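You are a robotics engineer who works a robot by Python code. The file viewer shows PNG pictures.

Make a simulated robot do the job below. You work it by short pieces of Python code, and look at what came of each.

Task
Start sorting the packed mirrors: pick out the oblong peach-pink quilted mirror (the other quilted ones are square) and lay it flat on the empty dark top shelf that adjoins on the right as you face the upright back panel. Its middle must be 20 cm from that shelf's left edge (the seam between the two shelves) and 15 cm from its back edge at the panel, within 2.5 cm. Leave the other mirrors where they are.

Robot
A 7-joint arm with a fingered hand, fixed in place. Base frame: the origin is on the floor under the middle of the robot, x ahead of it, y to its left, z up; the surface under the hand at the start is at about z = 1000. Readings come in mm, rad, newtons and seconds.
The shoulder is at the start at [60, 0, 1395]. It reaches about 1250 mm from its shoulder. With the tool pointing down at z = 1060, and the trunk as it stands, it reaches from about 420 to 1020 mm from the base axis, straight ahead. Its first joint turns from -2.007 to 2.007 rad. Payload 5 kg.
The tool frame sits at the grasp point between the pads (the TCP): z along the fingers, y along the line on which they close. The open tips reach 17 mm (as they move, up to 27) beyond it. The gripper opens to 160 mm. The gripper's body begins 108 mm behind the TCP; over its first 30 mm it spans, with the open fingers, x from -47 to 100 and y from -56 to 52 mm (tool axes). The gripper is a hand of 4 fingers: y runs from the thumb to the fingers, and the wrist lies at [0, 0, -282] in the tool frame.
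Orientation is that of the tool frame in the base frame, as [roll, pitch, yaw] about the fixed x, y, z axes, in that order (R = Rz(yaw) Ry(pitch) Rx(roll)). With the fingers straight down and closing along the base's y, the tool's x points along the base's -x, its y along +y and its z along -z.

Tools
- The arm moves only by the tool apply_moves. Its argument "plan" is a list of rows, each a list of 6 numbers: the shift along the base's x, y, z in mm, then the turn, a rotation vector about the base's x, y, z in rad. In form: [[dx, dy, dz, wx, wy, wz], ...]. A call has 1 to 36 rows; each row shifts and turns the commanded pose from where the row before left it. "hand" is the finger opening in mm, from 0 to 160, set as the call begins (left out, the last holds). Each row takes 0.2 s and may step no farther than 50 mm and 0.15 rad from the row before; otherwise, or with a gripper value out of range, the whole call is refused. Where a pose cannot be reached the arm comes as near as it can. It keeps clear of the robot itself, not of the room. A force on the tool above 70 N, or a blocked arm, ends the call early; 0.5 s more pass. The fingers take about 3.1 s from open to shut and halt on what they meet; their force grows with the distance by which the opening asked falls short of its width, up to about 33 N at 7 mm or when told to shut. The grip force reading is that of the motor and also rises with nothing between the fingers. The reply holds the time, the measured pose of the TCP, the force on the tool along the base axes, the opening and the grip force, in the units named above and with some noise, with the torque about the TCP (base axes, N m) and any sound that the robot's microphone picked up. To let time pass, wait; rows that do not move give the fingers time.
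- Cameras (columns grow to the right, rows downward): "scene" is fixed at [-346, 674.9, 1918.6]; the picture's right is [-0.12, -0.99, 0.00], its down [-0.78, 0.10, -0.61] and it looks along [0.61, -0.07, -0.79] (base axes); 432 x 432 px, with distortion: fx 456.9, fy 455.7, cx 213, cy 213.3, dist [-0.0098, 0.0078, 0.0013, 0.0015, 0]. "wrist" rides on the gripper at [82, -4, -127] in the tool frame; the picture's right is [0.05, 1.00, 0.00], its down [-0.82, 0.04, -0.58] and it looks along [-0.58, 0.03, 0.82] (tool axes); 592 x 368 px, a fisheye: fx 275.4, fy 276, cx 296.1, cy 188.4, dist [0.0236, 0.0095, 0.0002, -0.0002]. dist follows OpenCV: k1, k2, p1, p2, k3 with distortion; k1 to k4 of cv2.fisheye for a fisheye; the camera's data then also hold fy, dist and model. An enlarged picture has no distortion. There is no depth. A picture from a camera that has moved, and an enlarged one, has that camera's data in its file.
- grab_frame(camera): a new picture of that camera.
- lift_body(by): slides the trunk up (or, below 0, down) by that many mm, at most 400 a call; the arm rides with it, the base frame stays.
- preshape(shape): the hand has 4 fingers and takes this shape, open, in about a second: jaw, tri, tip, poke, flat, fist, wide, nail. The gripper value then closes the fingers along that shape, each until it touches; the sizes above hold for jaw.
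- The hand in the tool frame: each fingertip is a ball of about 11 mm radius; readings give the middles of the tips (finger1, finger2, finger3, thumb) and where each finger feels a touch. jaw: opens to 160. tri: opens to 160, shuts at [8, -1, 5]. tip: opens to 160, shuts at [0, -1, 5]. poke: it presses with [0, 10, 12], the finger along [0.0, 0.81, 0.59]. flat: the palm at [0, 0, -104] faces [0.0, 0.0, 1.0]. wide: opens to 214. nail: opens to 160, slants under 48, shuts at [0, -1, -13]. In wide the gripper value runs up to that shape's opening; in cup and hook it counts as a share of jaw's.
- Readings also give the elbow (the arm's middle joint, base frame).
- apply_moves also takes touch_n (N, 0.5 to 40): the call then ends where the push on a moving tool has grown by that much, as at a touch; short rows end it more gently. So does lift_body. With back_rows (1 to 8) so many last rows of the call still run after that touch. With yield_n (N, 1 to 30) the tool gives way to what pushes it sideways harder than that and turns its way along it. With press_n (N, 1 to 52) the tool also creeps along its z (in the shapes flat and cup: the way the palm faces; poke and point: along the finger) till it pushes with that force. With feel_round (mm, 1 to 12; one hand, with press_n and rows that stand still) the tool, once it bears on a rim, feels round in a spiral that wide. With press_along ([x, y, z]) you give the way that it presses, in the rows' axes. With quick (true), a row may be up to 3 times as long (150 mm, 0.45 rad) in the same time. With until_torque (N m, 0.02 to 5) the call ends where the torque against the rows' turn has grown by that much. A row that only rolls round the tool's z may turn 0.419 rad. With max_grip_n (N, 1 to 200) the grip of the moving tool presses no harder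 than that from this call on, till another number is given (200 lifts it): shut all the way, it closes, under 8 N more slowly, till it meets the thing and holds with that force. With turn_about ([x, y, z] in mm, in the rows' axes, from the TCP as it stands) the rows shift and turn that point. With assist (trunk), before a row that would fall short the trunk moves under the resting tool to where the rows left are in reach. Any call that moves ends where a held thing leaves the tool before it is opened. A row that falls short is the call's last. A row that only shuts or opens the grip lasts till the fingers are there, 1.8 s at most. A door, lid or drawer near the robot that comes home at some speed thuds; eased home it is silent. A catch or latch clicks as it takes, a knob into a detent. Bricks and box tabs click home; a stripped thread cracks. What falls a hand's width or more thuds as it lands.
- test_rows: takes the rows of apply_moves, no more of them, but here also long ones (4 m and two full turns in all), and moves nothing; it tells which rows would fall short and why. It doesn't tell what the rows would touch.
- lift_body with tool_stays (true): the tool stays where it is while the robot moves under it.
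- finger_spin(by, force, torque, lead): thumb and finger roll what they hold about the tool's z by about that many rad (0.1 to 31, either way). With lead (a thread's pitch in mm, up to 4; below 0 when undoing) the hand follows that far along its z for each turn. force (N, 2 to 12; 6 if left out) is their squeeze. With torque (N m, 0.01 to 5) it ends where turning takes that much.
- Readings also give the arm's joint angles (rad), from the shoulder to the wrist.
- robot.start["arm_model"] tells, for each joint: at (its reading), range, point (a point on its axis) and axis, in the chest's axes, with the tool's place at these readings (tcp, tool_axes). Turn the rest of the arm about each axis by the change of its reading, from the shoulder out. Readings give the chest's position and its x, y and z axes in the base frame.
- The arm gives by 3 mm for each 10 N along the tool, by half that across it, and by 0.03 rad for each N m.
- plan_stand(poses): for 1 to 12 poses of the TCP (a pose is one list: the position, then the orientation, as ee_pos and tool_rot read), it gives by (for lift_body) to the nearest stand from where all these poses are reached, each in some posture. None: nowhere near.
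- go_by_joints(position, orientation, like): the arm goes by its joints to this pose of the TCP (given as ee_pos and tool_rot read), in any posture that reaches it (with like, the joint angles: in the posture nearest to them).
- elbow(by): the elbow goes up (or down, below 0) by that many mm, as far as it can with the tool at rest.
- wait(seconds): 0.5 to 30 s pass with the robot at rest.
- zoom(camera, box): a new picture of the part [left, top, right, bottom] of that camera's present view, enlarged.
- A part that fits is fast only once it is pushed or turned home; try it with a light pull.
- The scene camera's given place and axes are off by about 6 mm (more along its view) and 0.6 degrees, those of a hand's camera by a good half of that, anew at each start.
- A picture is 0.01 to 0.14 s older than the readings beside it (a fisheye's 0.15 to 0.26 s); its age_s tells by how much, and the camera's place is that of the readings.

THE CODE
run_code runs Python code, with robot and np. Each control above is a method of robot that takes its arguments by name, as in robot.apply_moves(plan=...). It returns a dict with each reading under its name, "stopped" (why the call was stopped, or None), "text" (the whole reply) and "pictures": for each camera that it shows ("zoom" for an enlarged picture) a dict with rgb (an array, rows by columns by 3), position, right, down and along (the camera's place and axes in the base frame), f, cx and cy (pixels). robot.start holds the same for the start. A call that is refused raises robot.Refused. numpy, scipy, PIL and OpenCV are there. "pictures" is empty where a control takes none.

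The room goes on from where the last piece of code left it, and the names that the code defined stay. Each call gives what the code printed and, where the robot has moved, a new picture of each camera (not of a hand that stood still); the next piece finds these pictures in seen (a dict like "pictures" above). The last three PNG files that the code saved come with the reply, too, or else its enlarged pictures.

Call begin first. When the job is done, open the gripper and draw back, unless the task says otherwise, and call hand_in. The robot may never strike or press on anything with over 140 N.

Request:
begin()

```text
The code runs in /workdir/runs/start0.
time: 0.0
ee_pos: [529.4, 513.1, 1295.7]
tool_rot: [3.141, 0.0, 3.141]
contact_force: [-0.1, -0.1, 0.6]
moment: [0.0, 0.04, 0.0]
opening: 159.9
grip_force: 0.0
shape: jaw
fingertips: [[29.9, 89.5, 7.5], [-0.4, 89.1, 7.5], [-30.2, 89.7, 7.1], [0.1, -92.7, 4.1]]
joint angles: [-0.993, 0.543, -0.227, 1.641, 0.141, 0.976, -0.853]
elbow: [228.8, 238.7, 1799.3]
trunk travel left (down, up): [-750.0, 240.0]
chest position: [-0.4, -0.1, 1394.7]
chest axes: [[1.0, 0.0004, -0.0001], [-0.0004, 1.0, -0.0003], [0.0001, 0.0003, 1.0]]
at 0 s; pictures: scene, wrist
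```

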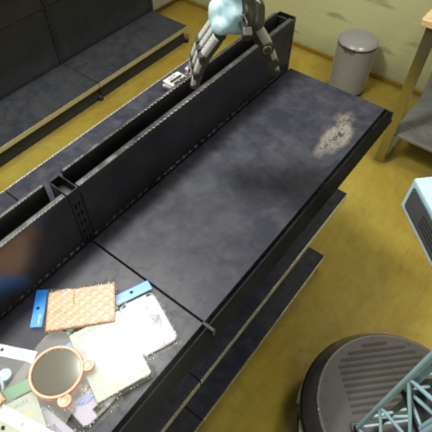

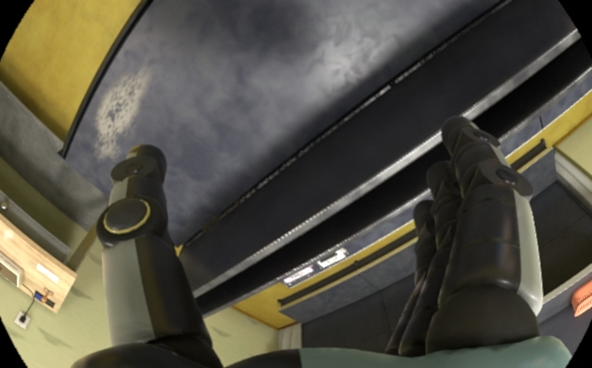

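```python
from PIL import Image
import cv2
print(robot.start.keys())
for k,v in robot.start['pictures'].items():
    print(k,{a:(b if a!='rgb' else b.shape) for a,b in v.items()})
print(robot.start['arm_model'])
z1=robot.zoom(camera='scene',box=[0,250,190,432])
z2=robot.zoom(camera='scene',box=[20,265,160,345])
z3=robot.zoom(camera='scene',box=[0,0,432,432])
for z in (z1,z2,z3):
    print({a:(b if a!='rgb' else b.shape) for a,b in z['pictures']['zoom'].items()})
```

```text
dict_keys(['stopped', 'text', 'time', 'ee_pos', 'tool_rot', 'contact_force', 'moment', 'opening', 'grip_force', 'shape', 'fingertips', 'joint angles', 'elbow', 'trunk travel left (down, up)', 'chest position', 'chest axes', 'pictures', 'arm_model'])
scene {'position': array([-346. ,  674.9, 1918.6]), 'right': array([-0.1207, -0.9927,  0.    ]), 'down': array([-0.7845,  0.0954, -0.6128]), 'along': array([ 0.6083, -0.0739, -0.7903]), 'f': 456.9, 'cx': 213.0, 'cy': 213.3, 'fy': 455.7, 'dist': array([-0.0098,  0.0078,  0.0013,  0.0015,  0.    ]), 'model': 'radial', 'age_s': 0.08, 'rgb': (432, 432, 3)}
wrist {'position': array([ 448.5,  508.5, 1424.4]), 'right': array([-5.260e-02,  9.986e-01,  9.000e-04]), 'down': array([0.8149, 0.0423, 0.578 ]), 'along': array([ 0.5772,  0.0312, -0.8161]), 'f': 275.4, 'cx': 296.1, 'cy': 188.4, 'fy': 276.0, 'dist': array([ 0.0236,  0.0095,  0.0002, -0.0002]), 'model': 'fisheye', 'age_s': 0.21, 'rgb': (368, 592, 3)}
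{'at': [-0.99362, 0.5421, -0.22777, 1.64009, 0.1412, 0.97529, -0.85312], 'range': [[-1.95477, 1.95477], [-0.31416, 2.70526], [-2.56563, 2.56563], [0.03491, 2.56563], [-2.86234, 2.86234], [-2.00713, 2.00713], [-3.00197, 3.00197]], 'point': [[59.9, -0.4, -99.9], [59.9, -0.4, 0.1], [102.1, 64.3, 128.4], [228.3, 240.2, 406.1], [334.3, 340.9, 358.9], [529.6, 511.7, 183.2], [529.6, 511.7, 113.2]], 'axis': [[0.0001, 0.0003, -1.0], [-0.838, 0.5456, 0.0001], [0.2814, 0.4321, 0.8568], [-0.7109, 0.6936, -0.1163], [0.6235, 0.545, -0.5605], [-0.658, 0.753, 0.0003], [0.0001, 0.0004, -1.0]], 'slides': [False, False, False, False, False, False, False], 'tcp': [529.7, 511.8, -98.5], 'tool_axes': [[-1.0, -0.0004, -0.0001], [-0.0004, 1.0, 0.0004], [0.0001, 0.0004, -1.0]]}
{'position': array([-346. ,  674.9, 1918.6]), 'right': array([-0.1207, -0.9927,  0.    ]), 'down': array([-0.7845,  0.0954, -0.6128]), 'along': array([ 0.6083, -0.0739, -0.7903]), 'f': 1033.7, 'cx': 484.1, 'cy': -67.4, 'age_s': 0.084, 'rgb': (432, 432, 3)}
{'position': array([-346. ,  674.9, 1918.6]), 'right': array([-0.1207, -0.9927,  0.    ]), 'down': array([-0.7845,  0.0954, -0.6128]), 'along': array([ 0.6083, -0.0739, -0.7903]), 'f': 1403.6, 'cx': 594.9, 'cy': -66.9, 'age_s': 0.084, 'rgb': (432, 432, 3)}
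{'position': array([-346. ,  674.9, 1918.6]), 'right': array([-0.1207, -0.9927,  0.    ]), 'down': array([-0.7845,  0.0954, -0.6128]), 'along': array([ 0.6083, -0.0739, -0.7903]), 'f': 453.8, 'cx': 213.5, 'cy': 213.8, 'age_s': 0.084, 'rgb': (432, 432, 3)}
at 1 s; pictures: 002_zoom.png, 003_zoom.png, 004_zoom.png
```

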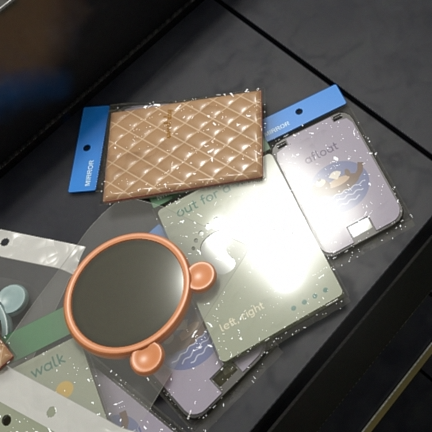

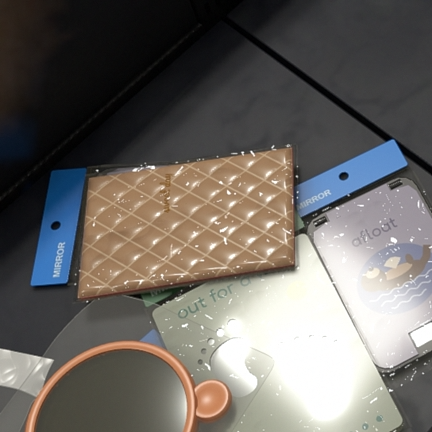

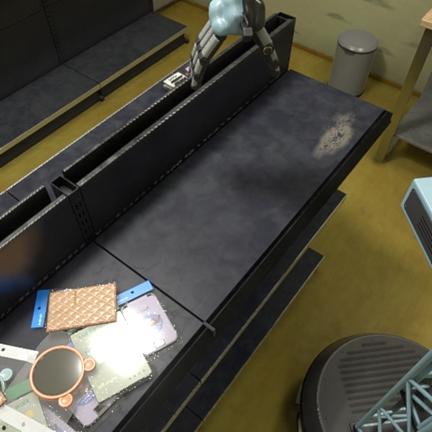

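```python
from scipy.spatial.transform import Rotation as Rot
def ray(cam,u,v):
    f=cam['f'];fy=cam.get('fy',f)
    K=np.array([[f,0,cam['cx']],[0,fy,cam['cy']],[0,0,1.]])
    p=np.array([[[u,v]]],float)
    m=cam.get('model')
    if m=='fisheye':
        q=cv2.fisheye.undistortPoints(p,K,np.array(cam['dist'],float))[0,0]
    elif m=='radial':
        q=cv2.undistortPoints(p,K,np.array(cam['dist'],float))[0,0]
    else:
        q=[(u-cam['cx'])/f,(v-cam['cy'])/fy]
    d=q[0]*np.array(cam['right'])+q[1]*np.array(cam['down'])+np.array(cam['along'])
    return np.array(cam['position'],float),d/np.linalg.norm(d)
def onz(cam,u,v,z):
    o,d=ray(cam,u,v); return o+d*(z-o[2])/d[2]
def proj(cam,P):
    P=np.atleast_2d(np.array(P,float))-cam['position']
    X=np.stack([P@cam['right'],P@cam['down'],P@cam['along']],1)
    f=cam['f'];fy=cam.get('fy',f)
    K=np.array([[f,0,cam['cx']],[0,fy,cam['cy']],[0,0,1.]])
    m=cam.get('model')
    if m=='fisheye':
        return cv2.fisheye.projectPoints(X[None],np.zeros(3),np.zeros(3),K,np.array(cam['dist'],float))[0][0]
    return cv2.projectPoints(X,np.zeros(3),np.zeros(3),K,np.array(cam.get('dist',[0]*5),float))[0][:,0]
def tri(rays):
    A=np.zeros((3,3));b=np.zeros(3)
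    for o,d in rays:
        M=np.eye(3)-np.outer(d,d);A+=M;b+=M@o
    p=np.linalg.solve(A,b)
    return p,[float(np.linalg.norm(np.cross(p-o,d))) for o,d in rays]
np.set_printoptions(precision=1,suppress=True)
S0=robot.start['pictures']['scene'];W0=robot.start['pictures']['wrist']
Z1=z1['pictures']['zoom'];Z2=z2['pictures']['zoom'];Z3=z3['pictures']['zoom']
for n,(u,v) in dict(seamback=(93,240),seamfront=(205,322),rightback=(289,69),rightfront=(386,111)).items():
    print(n,onz(S0,u,v,1000))
for n,(u,v) in dict(a=(88,176),b=(293,147),c=(296,264),d=(79,297),h1=(52,170),h2=(30,286)).items():
    print(n,onz(Z2,u,v,1020))
print(tri([ray(S0,289,69),ray(W0,182,247)]))
print(tri([ray(S0,388,112),ray(W0,63,155)]))
Image.fromarray(S0['rgb']).resize((1296,1296),Image.LANCZOS).save('s.png')
```

```text
seamback [ 314.6  889.3 1000. ]
seamfront [  69.3  641.9 1000. ]
rightback [ 944.5  259.7 1000. ]
rightfront [ 694.6   11.3 1000. ]
a [ 171.4  976.8 1020. ]
b [ 177.4  831.7 1020. ]
c [  85.7  828.7 1020. ]
d [  79.3  973.8 1020. ]
h1 [ 179.4 1002.8 1020. ]
h2 [  91.4 1007.6 1020. ]
(array([ 910.5,  271.2, 1023.1]), [1.2027240301847424, 1.2027240301847242])
(array([ 684.2,   10.3, 1003.6]), [0.8404302437075767, 0.840430243707678])
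at 1 s; pictures: s.png
```

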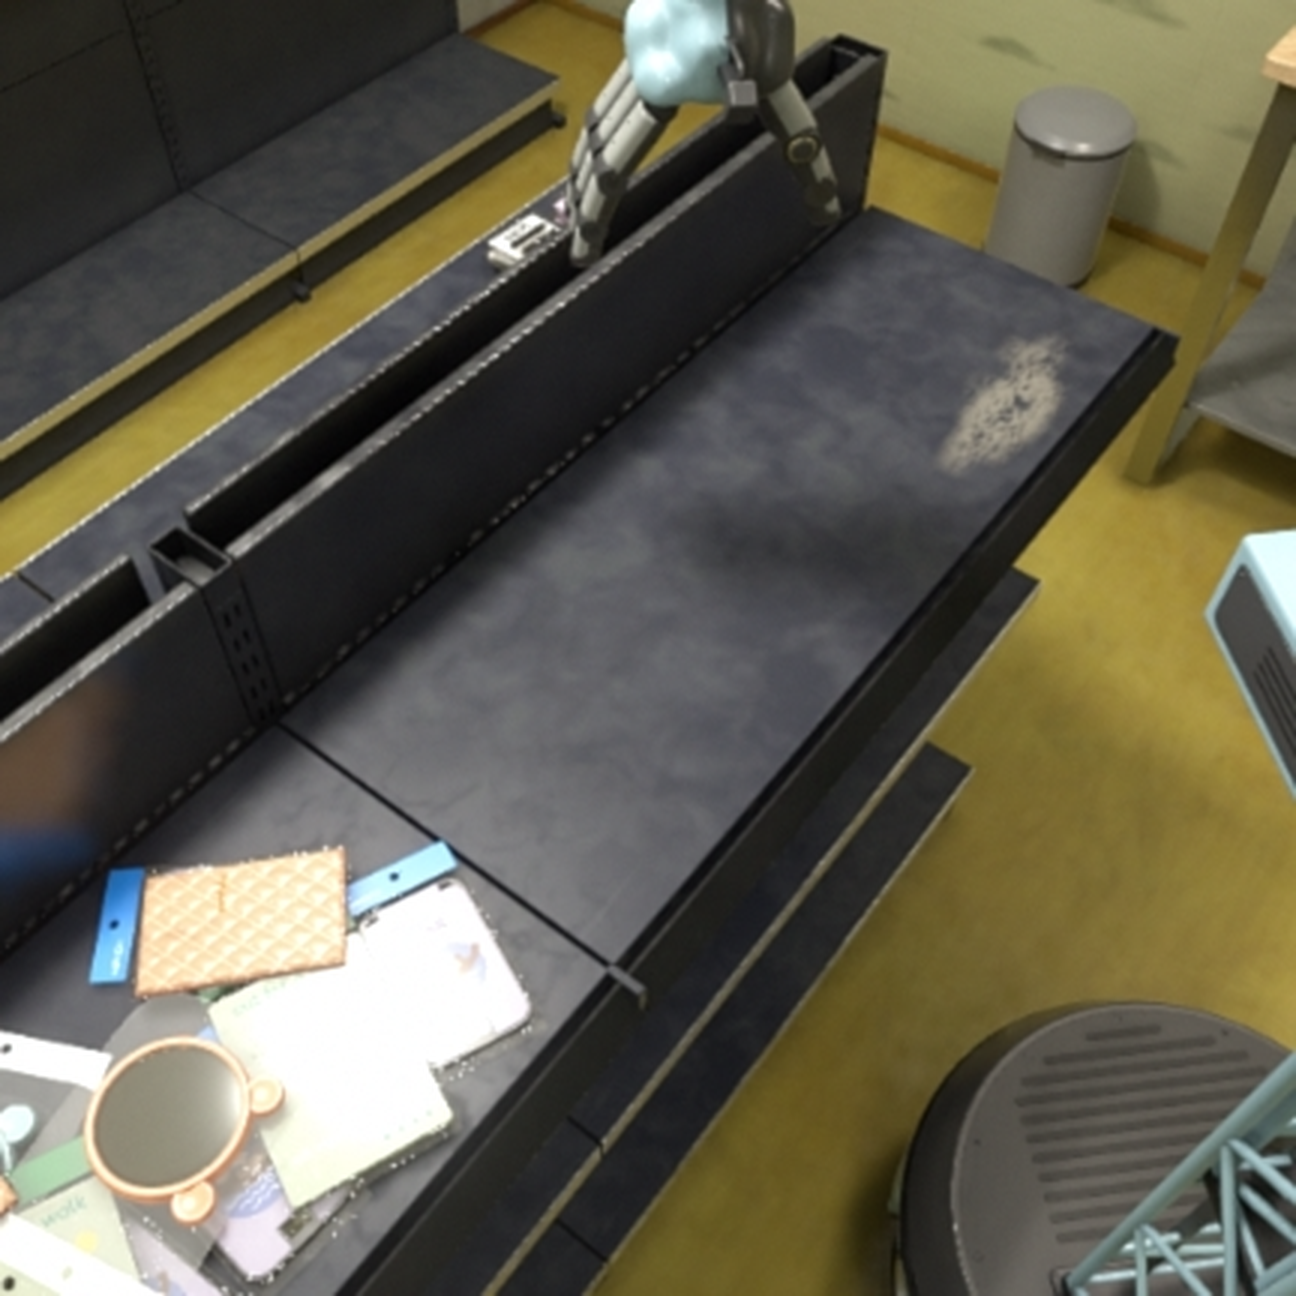

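```python
last=robot.start
def Rof(r): return Rot.from_euler('xyz',r['tool_rot'])
def Rdown(yaw_deg):  # yaw from start orientation
    return Rot.from_euler('z',yaw_deg,degrees=True)*Rot.from_euler('xyz',[np.pi,0,np.pi])
cmdP=np.array(last['ee_pos'],float);cmdR=Rdown(0)
def rows_to(P,R,step=40,astep=0.12,P0=None,R0=None):
    P0=cmdP if P0 is None else P0;R0=cmdR if R0 is None else R0
    d=np.array(P,float)-P0;w=(R*R0.inv()).as_rotvec()
    n=int(max(1,np.ceil(np.linalg.norm(d)/step),np.ceil(np.linalg.norm(w)/astep)))
    return [list(map(float,np.r_[d/n,w/n]))]*n
def show(r):
    print(r['text'])
def go(P,R=None,step=40,astep=0.12,still=0,quiet=False,**k):
    global cmdP,cmdR,last
    R=cmdR if R is None else R
    rows=rows_to(P,R,step,astep)+[[0]*6]*still
    r=robot.apply_moves(plan=rows,**k);last=r
    if r['stopped']:
        cmdP=np.array(r['ee_pos'],float);cmdR=Rof(r)
    else:
        cmdP=np.array(P,float);cmdR=R
    if not quiet: show(r)
    return r
print(robot.test_rows(plan=rows_to([130,850,1295],Rdown(90)))['text'])
```

```text
every row is in reach
fingertips at the last pose, as now bent (base frame): [[41.0, 820.0, 1288.0], [41.0, 850.0, 1288.0], [41.0, 880.0, 1288.0], [223.0, 850.0, 1291.0]]
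at 1 s; pictures: scene, wrist
```

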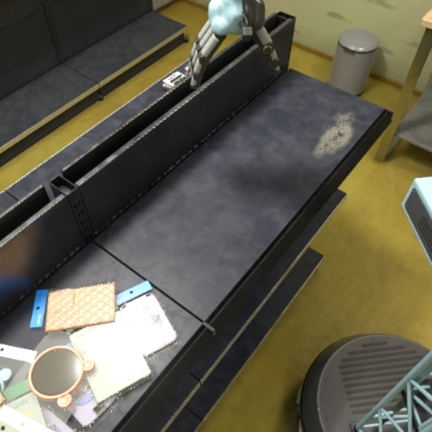

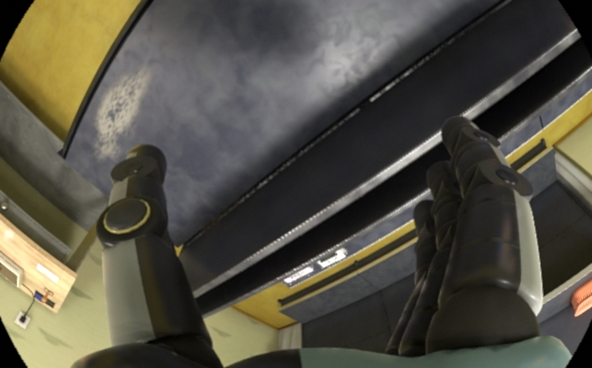

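```python
for z in (1100,1130,1160,1190): print(z,onz(S0,230/3,558/3,z))
r=go([240,680,1260],Rdown(45),still=2)
WA=robot.grab_frame(camera='wrist')['pictures']['wrist']
Image.fromarray(WA['rgb']).resize((1184,736),Image.LANCZOS).save('wa.png')
```

```text
1100 [ 405.4  911.  1100. ]
1130 [ 377.9  902.3 1130. ]
1160 [ 350.3  893.7 1160. ]
1190 [ 322.8  885.  1190. ]
time: 3.6
ee_pos: [237.9, 681.4, 1262.3]
tool_rot: [3.141, 0.0, -2.355]
contact_force: [0.1, -0.4, -0.1]
mean force: [-0.22, 0.35, 0.04]
moment: [0.01, -0.04, -0.02]
opening: 159.9
grip_force: 0.1
shape: jaw
fingertips: [[31.5, 89.8, 5.9], [0.5, 89.8, 5.4], [-29.8, 90.1, 5.6], [0.1, -92.7, 4.1]]
joint angles: [-1.299, 0.581, 0.021, 1.639, -0.01, 0.922, -1.033]
elbow: [145.0, 297.8, 1787.6]
joints allow a turn about the tool's z of: [2.967, -2.793]
trunk travel left (down, up): [-750.0, 240.0]
chest position: [-0.4, -0.1, 1394.5]
chest axes: [[1.0, 0.0001, -0.0001], [-0.0001, 1.0, -0.0003], [0.0001, 0.0003, 1.0]]
at 4 s; pictures: scene, wrist, wa.png
```

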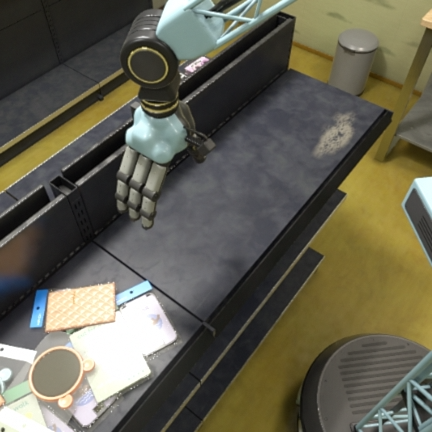

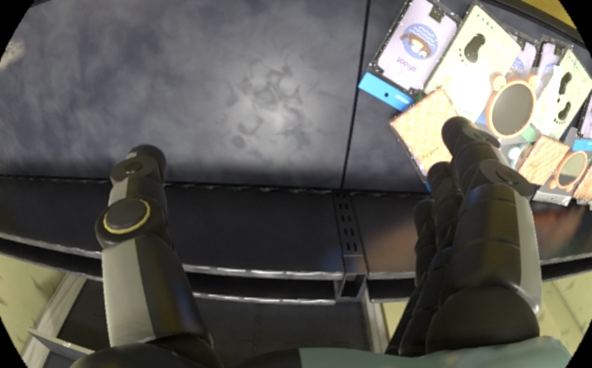

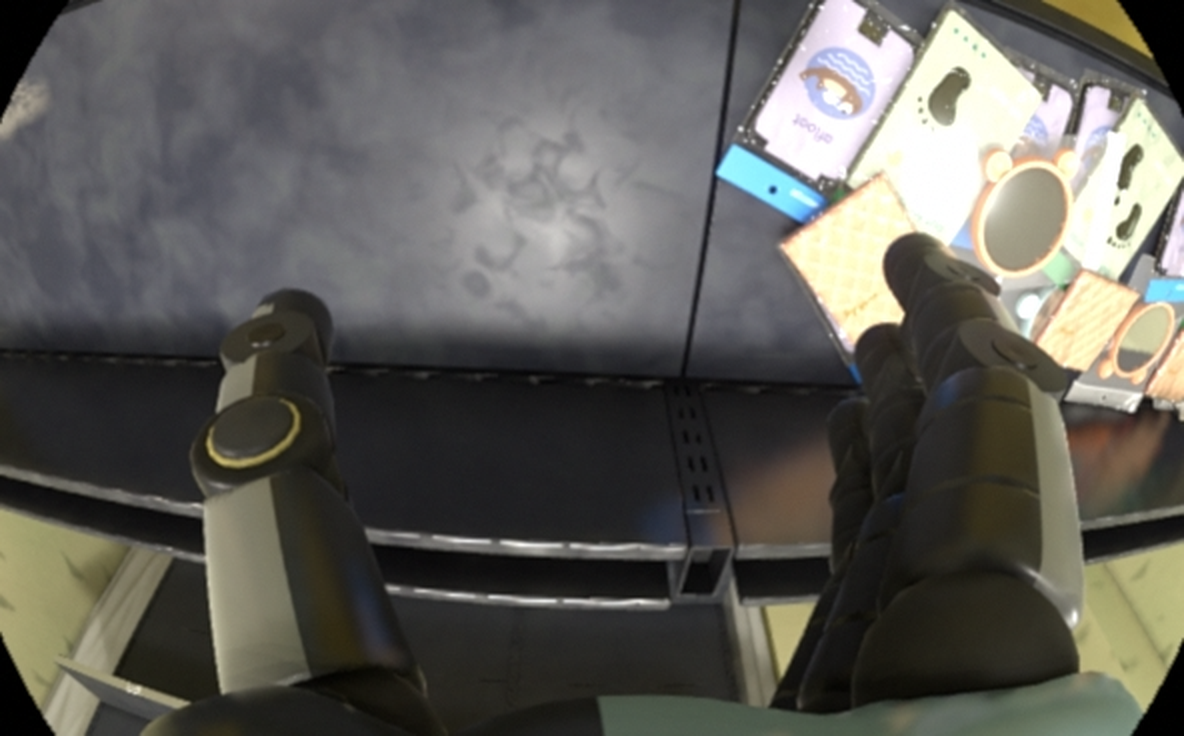

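```python
print('seam back',tri([ray(S0,278/3-.33,724/3-.33),ray(WA,684/2-.25,376/2-.25)]))
print('post top',tri([ray(S0,230/3-.33,558/3-.33),ray(WA,688/2-.25,547/2-.25)]))
print('corner b',tri([ray(Z2,294,147),ray(WA,780/2,244/2)]))
print('corner c',tri([ray(Z2,297,264),ray(WA,883/2,172/2)]))
print('hole afloat',tri([ray(Z2,343,176),ray(WA,772/2,190/2)]))
for p in [(684,376),(700,260),(737,2),(340,366),(100,355),(820,386)]: print(p,onz(WA,p[0]/2-.25,p[1]/2-.25,1000))
za=robot.zoom(camera='wrist',box=[340,0,520,180])['pictures']['zoom']
r=go([110,880,1230],Rdown(90),still=2)
WB=robot.grab_frame(camera='wrist')['pictures']['wrist']
Image.fromarray(za['rgb']).save('za.png')
Image.fromarray(WB['rgb']).resize((1184,736),Image.LANCZOS).save('wb.png')
```

```text
seam back (array([316.5, 890.9, 987.7]), [4.048020708311917, 4.048020708312037])
post top (array([ 342.8,  891.8, 1164. ]), [3.6614584942578037, 3.6614584942579804])
corner b (array([ 178.5,  828.4, 1012.6]), [4.501622787640205, 4.501622787640186])
corner c (array([  82.2,  824.5, 1022.9]), [3.3690173415071776, 3.369017341506975])
hole afloat (array([158.3, 794.8, 999.2]), [4.457661593930137, 4.457661593929895])
(684, 376) [ 309.4  879.  1000. ]
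(700, 260) [ 233.7  799.7 1000. ]
(737, 2) [  95.2  665.  1000. ]
(340, 366) [ 532.9  661.5 1000. ]
(100, 355) [ 757.8  433.9 1000. ]
(820, 386) [ 219.4  975.6 1000. ]
time: 6.6
ee_pos: [110.1, 878.1, 1227.9]
tool_rot: [-3.14, -0.004, -1.569]
contact_force: [-1.0, 0.5, 0.6]
mean force: [-0.08, 0.49, 0.11]
moment: [0.02, -0.02, 0.06]
opening: 159.9
grip_force: 0.2
shape: jaw
fingertips: [[31.5, 89.8, 5.9], [0.5, 89.8, 5.4], [-29.8, 90.1, 5.6], [0.1, -92.7, 4.1]]
joint angles: [-1.422, 0.981, 0.206, 0.974, -0.183, 1.206, -1.538]
elbow: [115.5, 434.9, 1638.9]
joints allow a turn about the tool's z of: [3.84, -1.571]
trunk travel left (down, up): [-750.0, 240.0]
chest position: [-0.5, -0.2, 1394.4]
chest axes: [[1.0, 0.0, 0.0], [0.0, 1.0, -0.0002], [0.0, 0.0002, 1.0]]
at 7 s; pictures: scene, wrist, za.png, wb.png
```

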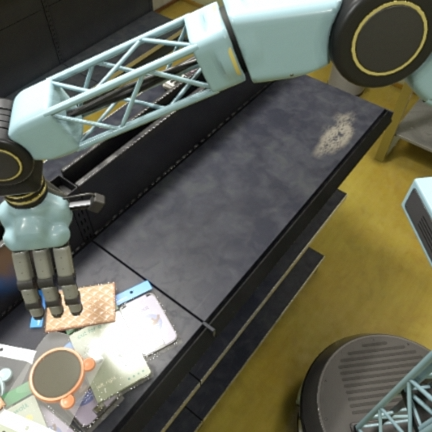

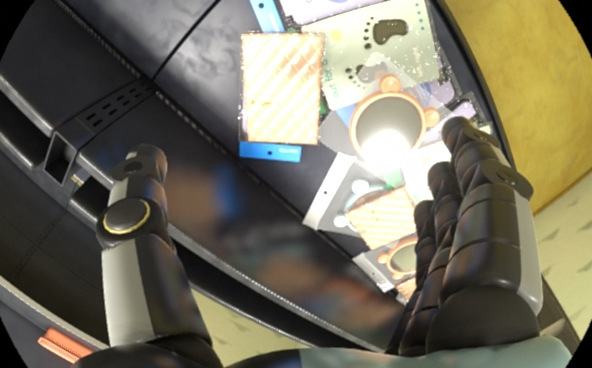

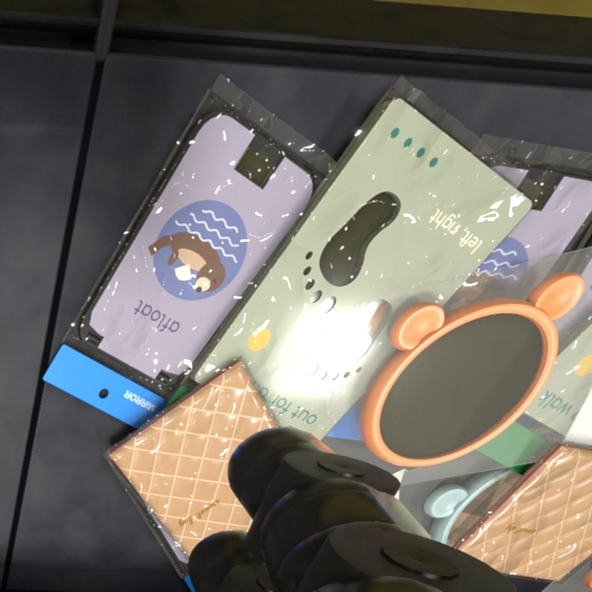

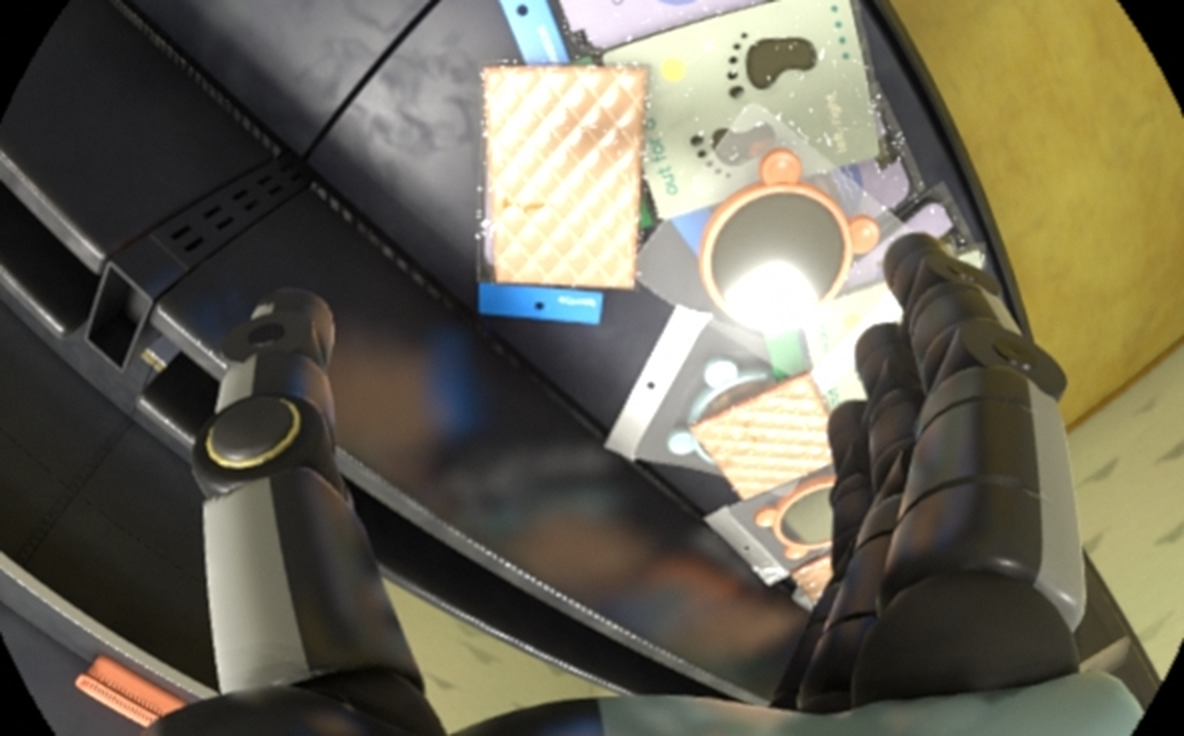

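```python
zb=robot.zoom(camera='wrist',box=[200,0,380,180])['pictures']['zoom']
zb2=robot.zoom(camera='wrist',box=[225,90,335,180])['pictures']['zoom']
zb3=robot.zoom(camera='wrist',box=[290,140,450,310])['pictures']['zoom']
```

```text
at 10 s; pictures: 014_zoom.png, 015_zoom.png, 016_zoom.png
```

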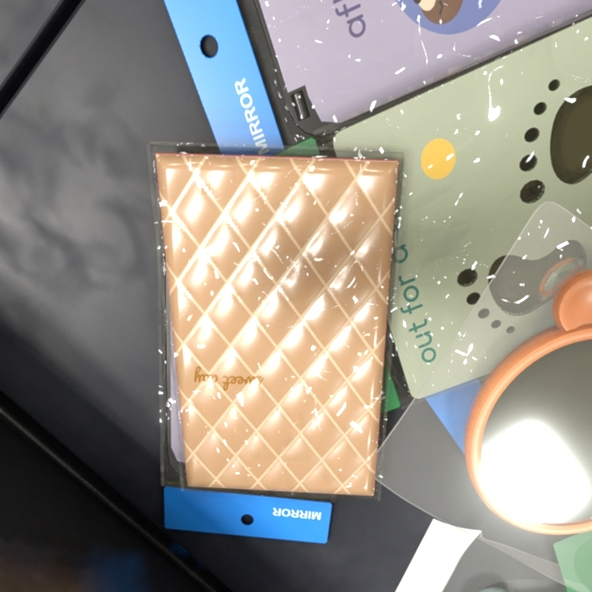

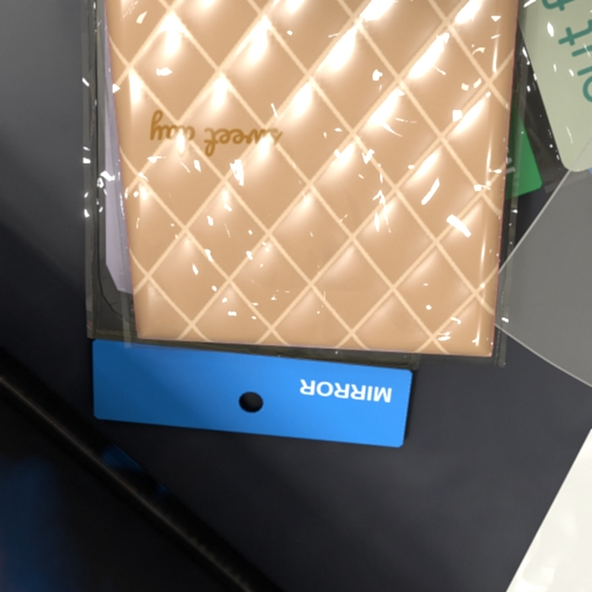

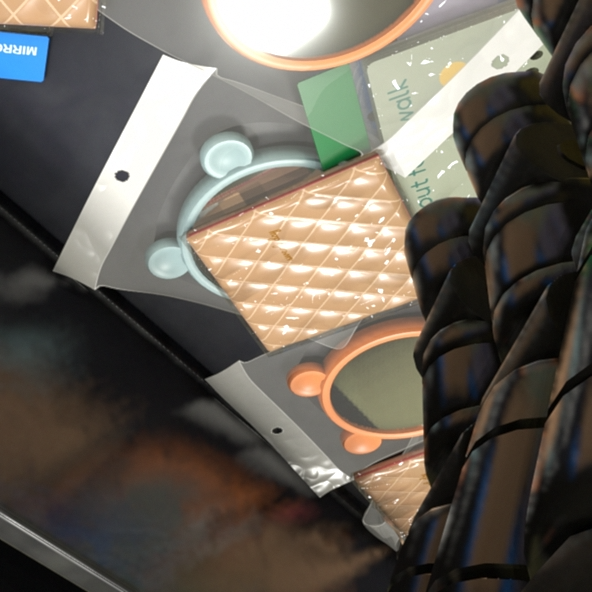

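```python
def zoom_at(P,half,camname='wrist'):
    c=robot.grab_frame(camera=camname)['pictures'][camname]
    u,v=proj(c,P)[0]
    H,W=c['rgb'].shape[:2]
    u=np.clip(u,half,W-half);v=np.clip(v,half,H-half)
    return robot.zoom(camera=camname,box=[int(u-half),int(v-half),int(u+half),int(v+half)])['pictures']['zoom']
r=go([130,790,1200],Rdown(90),quiet=True)
r=go([130,770,1100],Rdown(90),still=3)
V1=zoom_at([130,880,1015],80)
V1b=zoom_at([130,828,1012],62)
```

```text
time: 14.9
ee_pos: [133.0, 768.1, 1100.3]
tool_rot: [-3.14, -0.006, -1.569]
contact_force: [-0.6, -0.3, 0.7]
mean force: [0.22, 0.22, -0.26]
moment: [-0.01, 0.02, -0.07]
opening: 159.9
grip_force: 0.1
shape: jaw
fingertips: [[31.5, 89.8, 5.9], [0.5, 89.8, 5.4], [-29.8, 90.1, 5.6], [0.1, -92.7, 4.1]]
joint angles: [-1.368, 0.897, 0.173, 1.463, -0.19, 0.803, -1.531]
elbow: [135.0, 409.0, 1674.6]
joints allow a turn about the tool's z of: [2.618, -1.92]
trunk travel left (down, up): [-750.0, 240.0]
chest position: [-0.6, 1.6, 1395.3]
chest axes: [[1.0, 0.0, -0.0001], [0.0, 1.0, -0.0007], [0.0001, 0.0007, 1.0]]
at 16 s; pictures: scene, wrist, 020_zoom.png, 022_zoom.png
```

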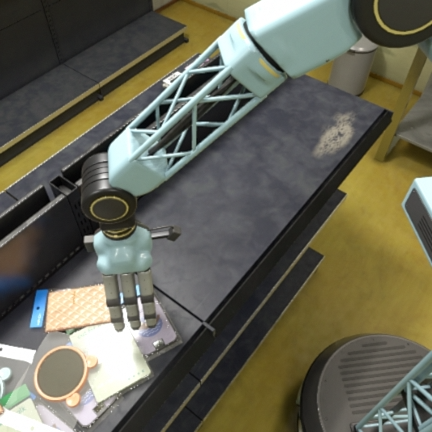

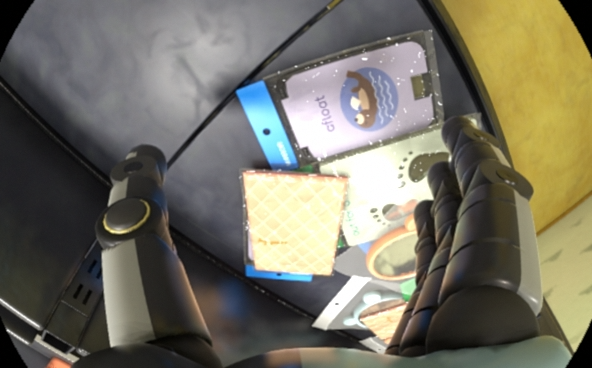

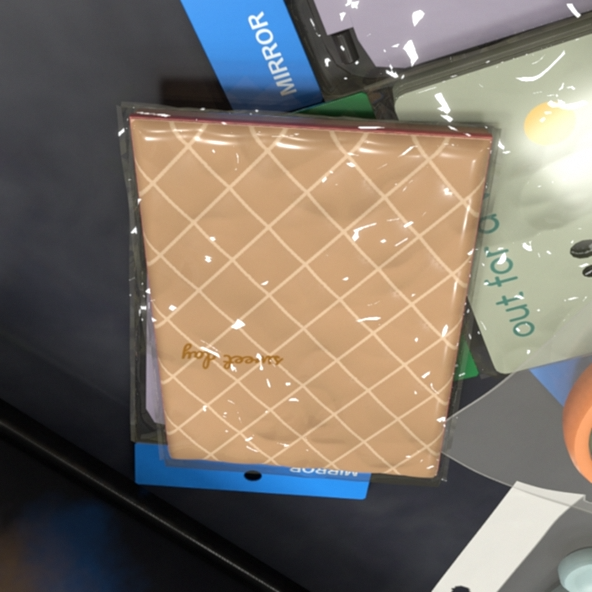

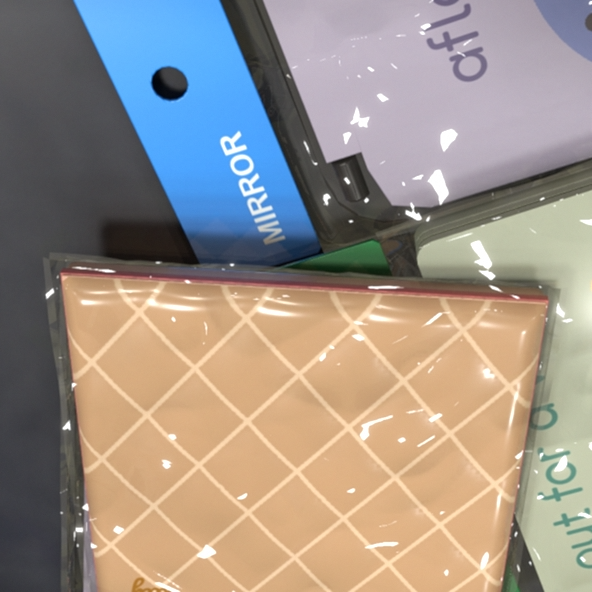

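```python
pts=dict(b=[(zb,156,155),(V1,131,117)],c=[(zb,398,162),(V1,491,137)],d=[(zb,374,495),(V1,437,477)],a=[(zb,187,487),(V1,170,459)],
 hole_far=[(zb,247,519),(V1,253,475)],hole_near=[(zb,209,46),(V1b,169,83)],sun=[(zb,438,158),(V1,550,122)],
 hdrL=[(zb,165,528),(V1,136,482)],hdrR=[(zb,327,543),(V1,366,499)],greenc=[(zb,414,399),(V1,498,373)],ghdr=[(zb,399,406),(V1,478,374)])
for k,l in pts.items(): print(k,tri([ray(*x) for x in l]))
r=go([270,720,1100],Rdown(135),still=3)
V2=zoom_at([135,900,1015],80)
V2b=zoom_at([175,880,1012],50)
```

```text
b (array([ 176.8,  820.7, 1017.1]), [0.5554188033619739, 0.5554188033619921])
c (array([  81.9,  817.8, 1023.5]), [0.2356321477353299, 0.235632147735366])
d (array([  77.6,  959.5, 1022.9]), [0.33412381383706274, 0.334123813837086])
a (array([ 171.6,  963. , 1016.6]), [0.2874825427175905, 0.28748254271762974])
hole_far (array([ 142.4,  985.7, 1005. ]), [0.3457183036478933, 0.34571830364786893])
hole_near (array([ 156.5,  785.1, 1003.8]), [0.5885013821315713, 0.5885013821315642])
sun (array([  65.6,  816. , 1017.7]), [0.058423024528270175, 0.0584230245282895])
hdrL (array([ 187.1,  994.2, 1003.5]), [0.4586836517923981, 0.45868365179242127])
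hdrR (array([  98.5,  998.2, 1004.8]), [0.2009934553699434, 0.20099345536994442])
greenc (array([  63.2,  911.9, 1017.9]), [0.42258419179030293, 0.42258419179025697])
ghdr (array([  68.9,  916.8, 1014.1]), [0.017216605234716895, 0.017216605234689913])
time: 19.7
ee_pos: [269.8, 719.2, 1101.3]
tool_rot: [-3.14, 0.001, -0.783]
contact_force: [-0.7, -0.1, 0.9]
mean force: [0.24, -0.32, 0.25]
moment: [0.03, -0.03, -0.02]
opening: 159.9
grip_force: 0.1
shape: jaw
fingertips: [[31.5, 89.8, 5.9], [0.5, 89.8, 5.4], [-29.8, 90.1, 5.6], [0.1, -92.7, 4.1]]
joint angles: [-1.044, 0.883, 0.365, 1.548, -0.401, 0.784, -2.354]
elbow: [253.9, 361.5, 1679.9]
joints allow a turn about the tool's z of: [4.887, -1.047]
trunk travel left (down, up): [-750.0, 240.0]
chest position: [-0.4, -0.3, 1394.5]
chest axes: [[1.0, -0.0001, 0.0], [0.0001, 1.0, -0.0003], [0.0, 0.0003, 1.0]]
at 21 s; pictures: scene, wrist, 026_zoom.png, 028_zoom.png
```

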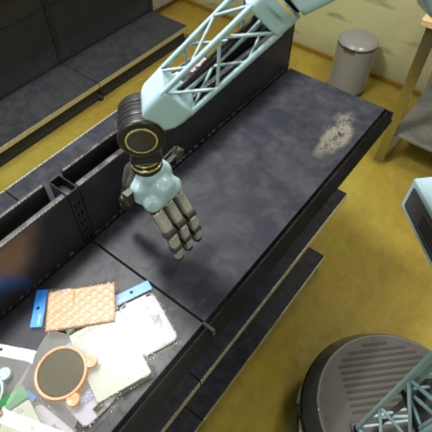

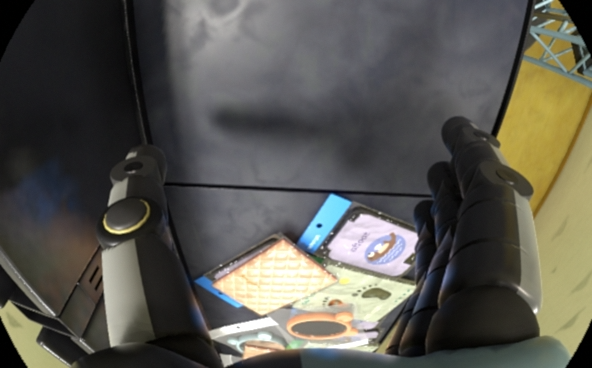

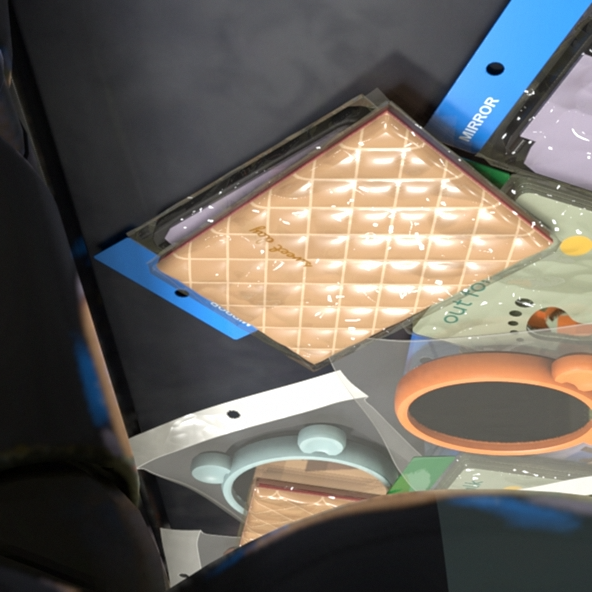

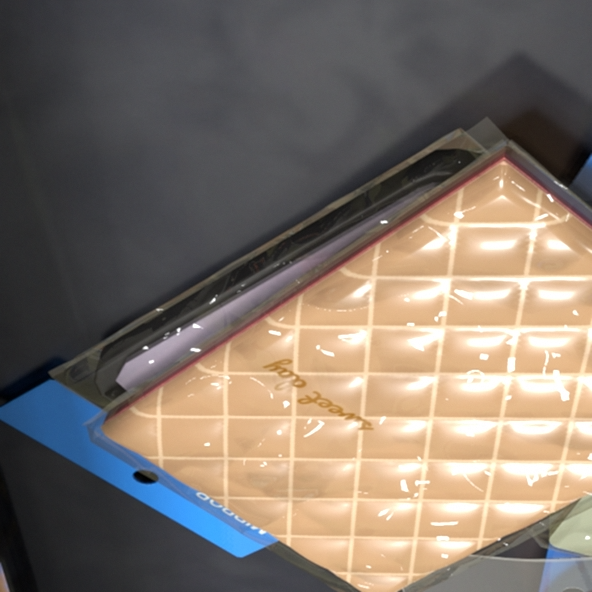

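```python
pts=dict(b=[(zb,156,155),(V1,131,117),(V2,387,110)],c=[(zb,398,162),(V1,491,137),(V2,555,242)],d=[(zb,374,495),(V1,437,477),(V2,314,364)],a=[(zb,187,487),(V1,170,459),(V2,157,263)],
 hole_far=[(zb,247,519),(V1,253,475),(V2,182,293)],hole_near=[(zb,209,46),(V1b,169,83),(V2,495,69)],
 hdrL=[(zb,165,528),(V1,136,482),(V2,95,258)],lil=[(zb2,118,291),(V2b,127,389)],bagc=[(zb2,88,337),(V2b,50,374)])
for k,l in pts.items(): print(k,tri([ray(*x) for x in l]))
print('lilac bag near corner',onz(V2b,461,128,1004), 'body',onz(V2b,440,150,1003),onz(V2b,472,152,1003))
print(robot.test_rows(plan=rows_to([30,860,1130],Rdown(10)))['text'])
r=go([200,760,1140],Rdown(90),quiet=True)
r=go([40,870,1130],Rdown(10),still=3)
V3=zoom_at([110,890,1018],90)
V3b=zoom_at([80,920,1018],50)
```

```text
b (array([ 177.1,  821. , 1015.2]), [0.5410360307045389, 1.0257955672500574, 0.7326457115581462])
c (array([  81.6,  817.7, 1022. ]), [0.15713577175181073, 1.0156657716461595, 1.135842216967274])
d (array([  77.4,  962.3, 1019.1]), [1.0986960265682708, 1.3709205829862394, 1.0232178106558296])
a (array([ 172.3,  965.5, 1011.9]), [0.36761246565561106, 2.1792955718148463, 1.8948311930751507])
hole_far (array([ 142.7,  987.9, 1001.8]), [0.6762553714066633, 1.2260835864963218, 0.83957984621408])
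hole_near (array([ 156.7,  785.3, 1002.2]), [0.6497310045535012, 0.745479239183623, 0.3157096131593642])
hdrL (array([ 187.3,  994.9, 1002.2]), [0.38042514545097117, 0.8569177493972043, 0.6967433811071734])
lil (array([ 176.1,  951.8, 1008.9]), [0.9481955329357457, 0.9481955329361565])
bagc (array([ 187.3,  970.1, 1001.3]), [0.1299547857863207, 0.12995478578618788])
lilac bag near corner [ 181.5  829.5 1004. ] body [ 179.1  838.4 1003. ] [ 174.   833.6 1003. ]
every row is in reach
fingertips at the last pose, as now bent (base frame): [[-15.0, 943.0, 1125.0], [15.0, 948.0, 1125.0], [44.0, 954.0, 1125.0], [46.0, 769.0, 1127.0]]
time: 28.0
ee_pos: [40.7, 869.9, 1131.5]
tool_rot: [3.14, 0.005, -2.969]
contact_force: [-0.1, -0.2, -0.1]
mean force: [0.14, 0.3, -0.03]
moment: [0.01, -0.02, -0.03]
opening: 159.9
grip_force: 0.1
shape: jaw
fingertips: [[31.5, 89.8, 5.9], [0.5, 89.8, 5.4], [-29.8, 90.1, 5.6], [0.1, -92.7, 4.1]]
joint angles: [-1.658, 1.038, -0.129, 1.075, 0.127, 1.033, -0.216]
elbow: [26.1, 454.1, 1613.3]
joints allow a turn about the tool's z of: [0.873, -3.142]
trunk travel left (down, up): [-750.0, 240.0]
chest position: [-0.4, 1.3, 1395.6]
chest axes: [[1.0, 0.0, 0.0002], [0.0, 1.0, -0.0005], [-0.0002, 0.0005, 1.0]]
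at 29 s; pictures: scene, wrist, 034_zoom.png, 036_zoom.png
```

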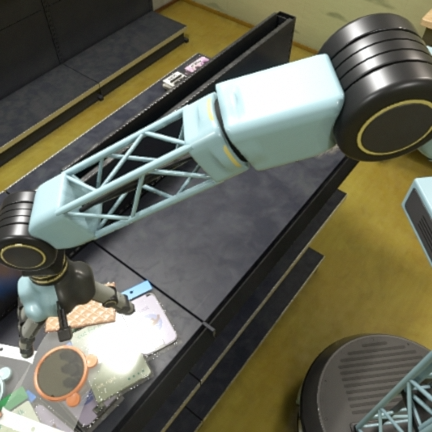

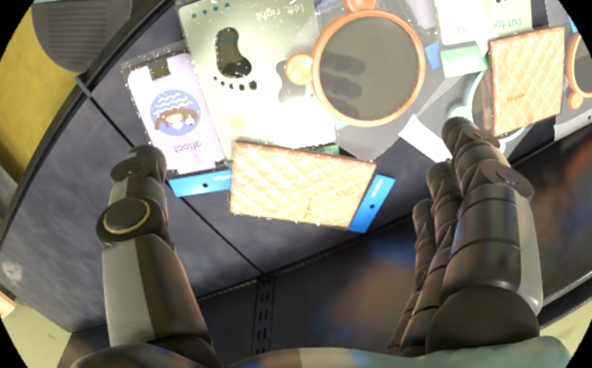

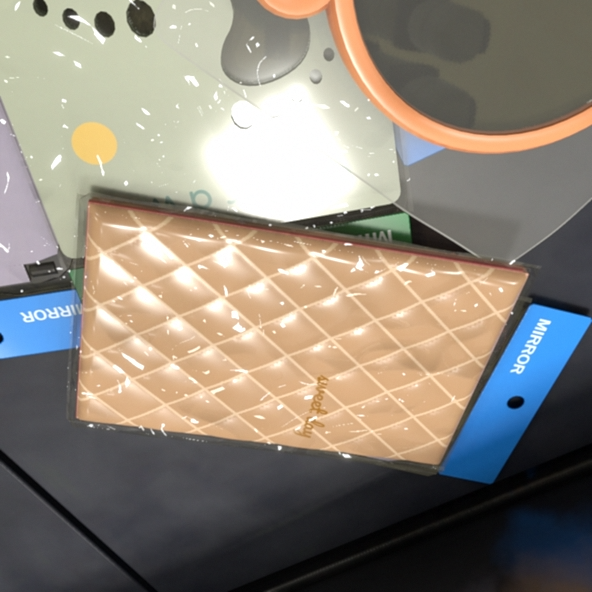

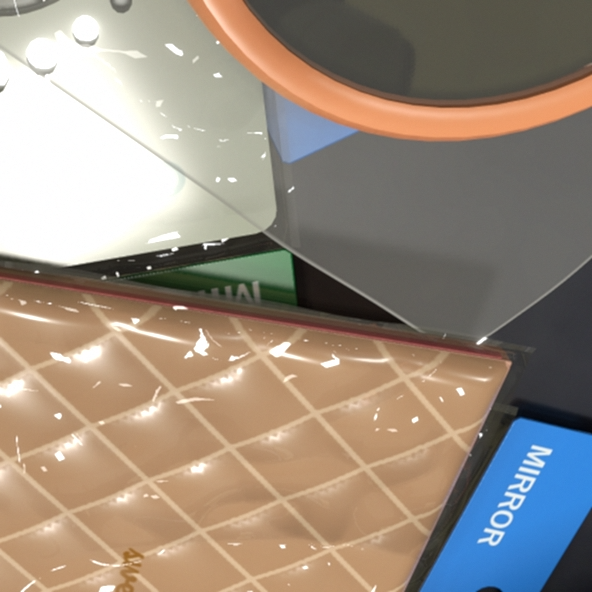

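```python
from scipy.optimize import least_squares
obs=dict(b=[(zb,156,155),(V1,131,117),(V1b,63,274),(V2,387,110),(V2b,505,156),(V3,77,418)],
 c=[(zb,398,162),(V1,491,137),(V1b,547,300),(V2,555,242),(V3,90,201)],
 d=[(zb,374,495),(zb2,491,355),(V1,437,477),(V2,314,364),(V3,528,272),(V3b,510,362)],
 a=[(zb,187,487),(zb2,139,340),(V1,170,459),(V2,157,263),(V3,440,465)],
 hole_far=[(zb,247,519),(zb2,251,402),(V1,253,475),(V2,182,293),(V2b,146,477),(V3,515,402)],
 hole_near=[(zb,209,46),(V1b,169,83),(V2,495,69),(za,104,394)],
 hdrL=[(zb,165,528),(V1,136,482),(V2,95,258),(V3,493,484)],
 hdrR=[(zb,327,543),(V1,366,499),(V3,591,317)],
 sun=[(zb,438,158),(V1,550,122),(V2,576,245),(V3,94,143),(za,259,338)],
 ghdr=[(zb,399,406),(zb2,541,186),(V1,478,374),(V3,408,214),(V3b,293,252)],
 ghdr2=[(zb,314,139),(V1,367,93),(V1b,379,240),(V2,510,175)],
 lil=[(zb2,118,291),(V2b,127,389)],
 bagb=[(zb,149,143),(V1,118,103),(V1b,45,256),(V2,378,88),(V2b,487,117)],
 )
def camfix(c,x):
    M=np.stack([c['right'],c['down'],c['along']],1)
    return M
# camera mount error is expressed in the plain wrist camera's axes; zooms are turned views of the same camera
def wrist_axes_for(yaw): 
    A=np.array([[0.05,1,0],[-0.82,0.04,-0.58],[-0.58,0.03,0.82]]).T
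    return Rdown(yaw).as_matrix()
yawof={id(zb):90,id(zb2):90,id(V1):90,id(V1b):90,id(V2):135,id(V2b):135,id(V3):10,id(V3b):10,id(za):45,id(WA):45,id(WB):90,id(W0):0}
def cray(c,u,v,x,yaw=None):
    T=Rdown(yawof[id(c)] if yaw is None else yaw).as_matrix()
    o,d=ray(c,u,v)
    return o+T@x[:3], Rot.from_rotvec(T@x[3:6]).apply(d)
def res(x):
    out=[]
    for k,l in obs.items():
        rs=[cray(*q,x) for q in l]
        p,_=tri(rs)
        for o,d in rs: out+=list(np.cross(p-o,d)/0.5)
    return np.r_[out,x[:3]/3,x[3:]/0.006]
sol=least_squares(res,np.zeros(6),loss='soft_l1');X=sol.x
print(X[:3],np.degrees(X[3:])*10, np.sqrt(np.mean(res(np.zeros(6))**2)),np.sqrt(np.mean(res(X)**2)))
PT={}
for k,l in obs.items():
    p,e=tri([cray(*q,X) for q in l]);PT[k]=p;print(k,p,np.array(e))
def conz(c,u,v,z,yaw=None):
    o,d=cray(c,u,v,X,yaw);return o+d*(z-o[2])/d[2]
print('seam back',tri([cray(WA,684/2-.25,376/2-.25,X),cray(WB,306/2-.25,160/2-.25,X)]))
print('post top',tri([cray(WA,688/2-.25,547/2-.25,X),cray(WB,108/2-.25,262/2-.25,X)]))
for p in [(684,376),(700,260),(737,2),(340,366),(100,355),(820,386)]: print(p,conz(WA,p[0]/2-.25,p[1]/2-.25,1000))
for p in [(265,590),(590,452)]: print(p,conz(V3,*p,1000))
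for p in [(283,266),(390,275)]: print(p,conz(V1b,*p,PT['ghdr2'][2]))
```

```text
[ 2.  -1.1  0. ] [ 2.7 -3.5 -1.5] 1.6901558223511313 0.8896227596184563
b [ 179.3  820.3 1017.8] [0.8 0.2 0.4 0.6 0.4 0.9]
c [  84.2  816.9 1024.2] [0.8 0.3 0.2 0.7 0.5]
d [  79.5  960.6 1021.8] [0.3 0.4 1.1 1.2 0.7 0.4]
a [ 174.   964.4 1015.1] [0.1 0.6 1.5 1.6 0.6]
hole_far [ 144.5  986.9 1004.9] [0.2 0.1 0.6 0.5 0.3 0.4]
hole_near [ 158.7  785.7 1004.2] [0.3 1.  0.6 1.8]
hdrL [ 188.9  994.6 1005. ] [0.  0.2 0.3 0.1]
hdrR [ 100.1  998.1 1005.8] [0.5 0.4 0.6]
sun [  68.   815.8 1017.9] [0.3 0.8 0.9 0.7 1.1]
ghdr [  70.9  916.9 1014.4] [0.4 0.3 0.7 0.2 0.4]
ghdr2 [ 116.8  812.5 1012.2] [0.5 0.4 0.2 0. ]
lil [ 178.   951.2 1012.3] [1. 1.]
bagb [ 184.   819.9 1010.3] [2.7 0.8 1.1 0.9 0.9]
seam back (array([ 310.9,  877.1, 1002. ]), [0.07340376797000278, 0.07340376797001721])
post top (array([ 331.8,  874.1, 1176.4]), [0.31293544378514615, 0.3129354437850994])
(684, 376) [ 311.5  878.3 1000. ]
(700, 260) [ 235.7  798.3 1000. ]
(737, 2) [  97.6  662.9 1000. ]
(340, 366) [ 537.7  660.9 1000. ]
(100, 355) [ 767.   431.6 1000. ]
(820, 386) [ 221.   974.5 1000. ]
(265, 590) [ 286.4  916.5 1000. ]
(590, 452) [ 166.3 1030.4 1000. ]
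(283, 266) [ 135.5  819.5 1012.2]
(390, 275) [ 113.7  820.4 1012.2]
at 29 s; pictures: none, as the robot has not moved
```

```python
for h in (152,144,136,160):
    r=robot.apply_moves(plan=[[0]*6]*4,hand=h)
    print(h,r['opening'],r['fingertips'],r['grip_force'])
Rg=Rot.from_euler('z',2,degrees=True)*Rot.from_euler('y',4,degrees=True)*Rdown(0)
print(Rg.as_matrix().round(3).tolist())
print(robot.test_rows(plan=rows_to([133,891,1028],Rg))['text'])
```

```text
152 151.6 [[30.1, 86.0, 6.5], [0.1, 86.0, 6.6], [-30.5, 85.9, 7.2], [-0.1, -88.1, 4.1]] 0.0
144 144.0 [[29.9, 83.5, 6.9], [-0.4, 82.8, 7.7], [-29.4, 83.1, 7.2], [0.0, -83.7, 4.9]] 0.1
136 136.1 [[30.3, 79.7, 6.8], [0.1, 79.7, 7.3], [-29.7, 79.2, 7.6], [-0.2, -79.5, 4.0]] 0.0
160 159.7 [[30.1, 91.3, 6.4], [0.6, 91.6, 6.1], [-29.8, 91.5, 6.0], [-0.1, -93.0, 3.4]] 0.1
[[-0.997, -0.035, -0.07], [-0.035, 0.999, -0.002], [0.07, 0.0, -0.998]]
every row is in reach
fingertips at the last pose, as now bent (base frame): [[100.0, 980.0, 1025.0], [129.0, 981.0, 1023.0], [159.0, 982.0, 1020.0], [136.0, 797.0, 1024.0]]
at 36 s; pictures: scene, wrist
```

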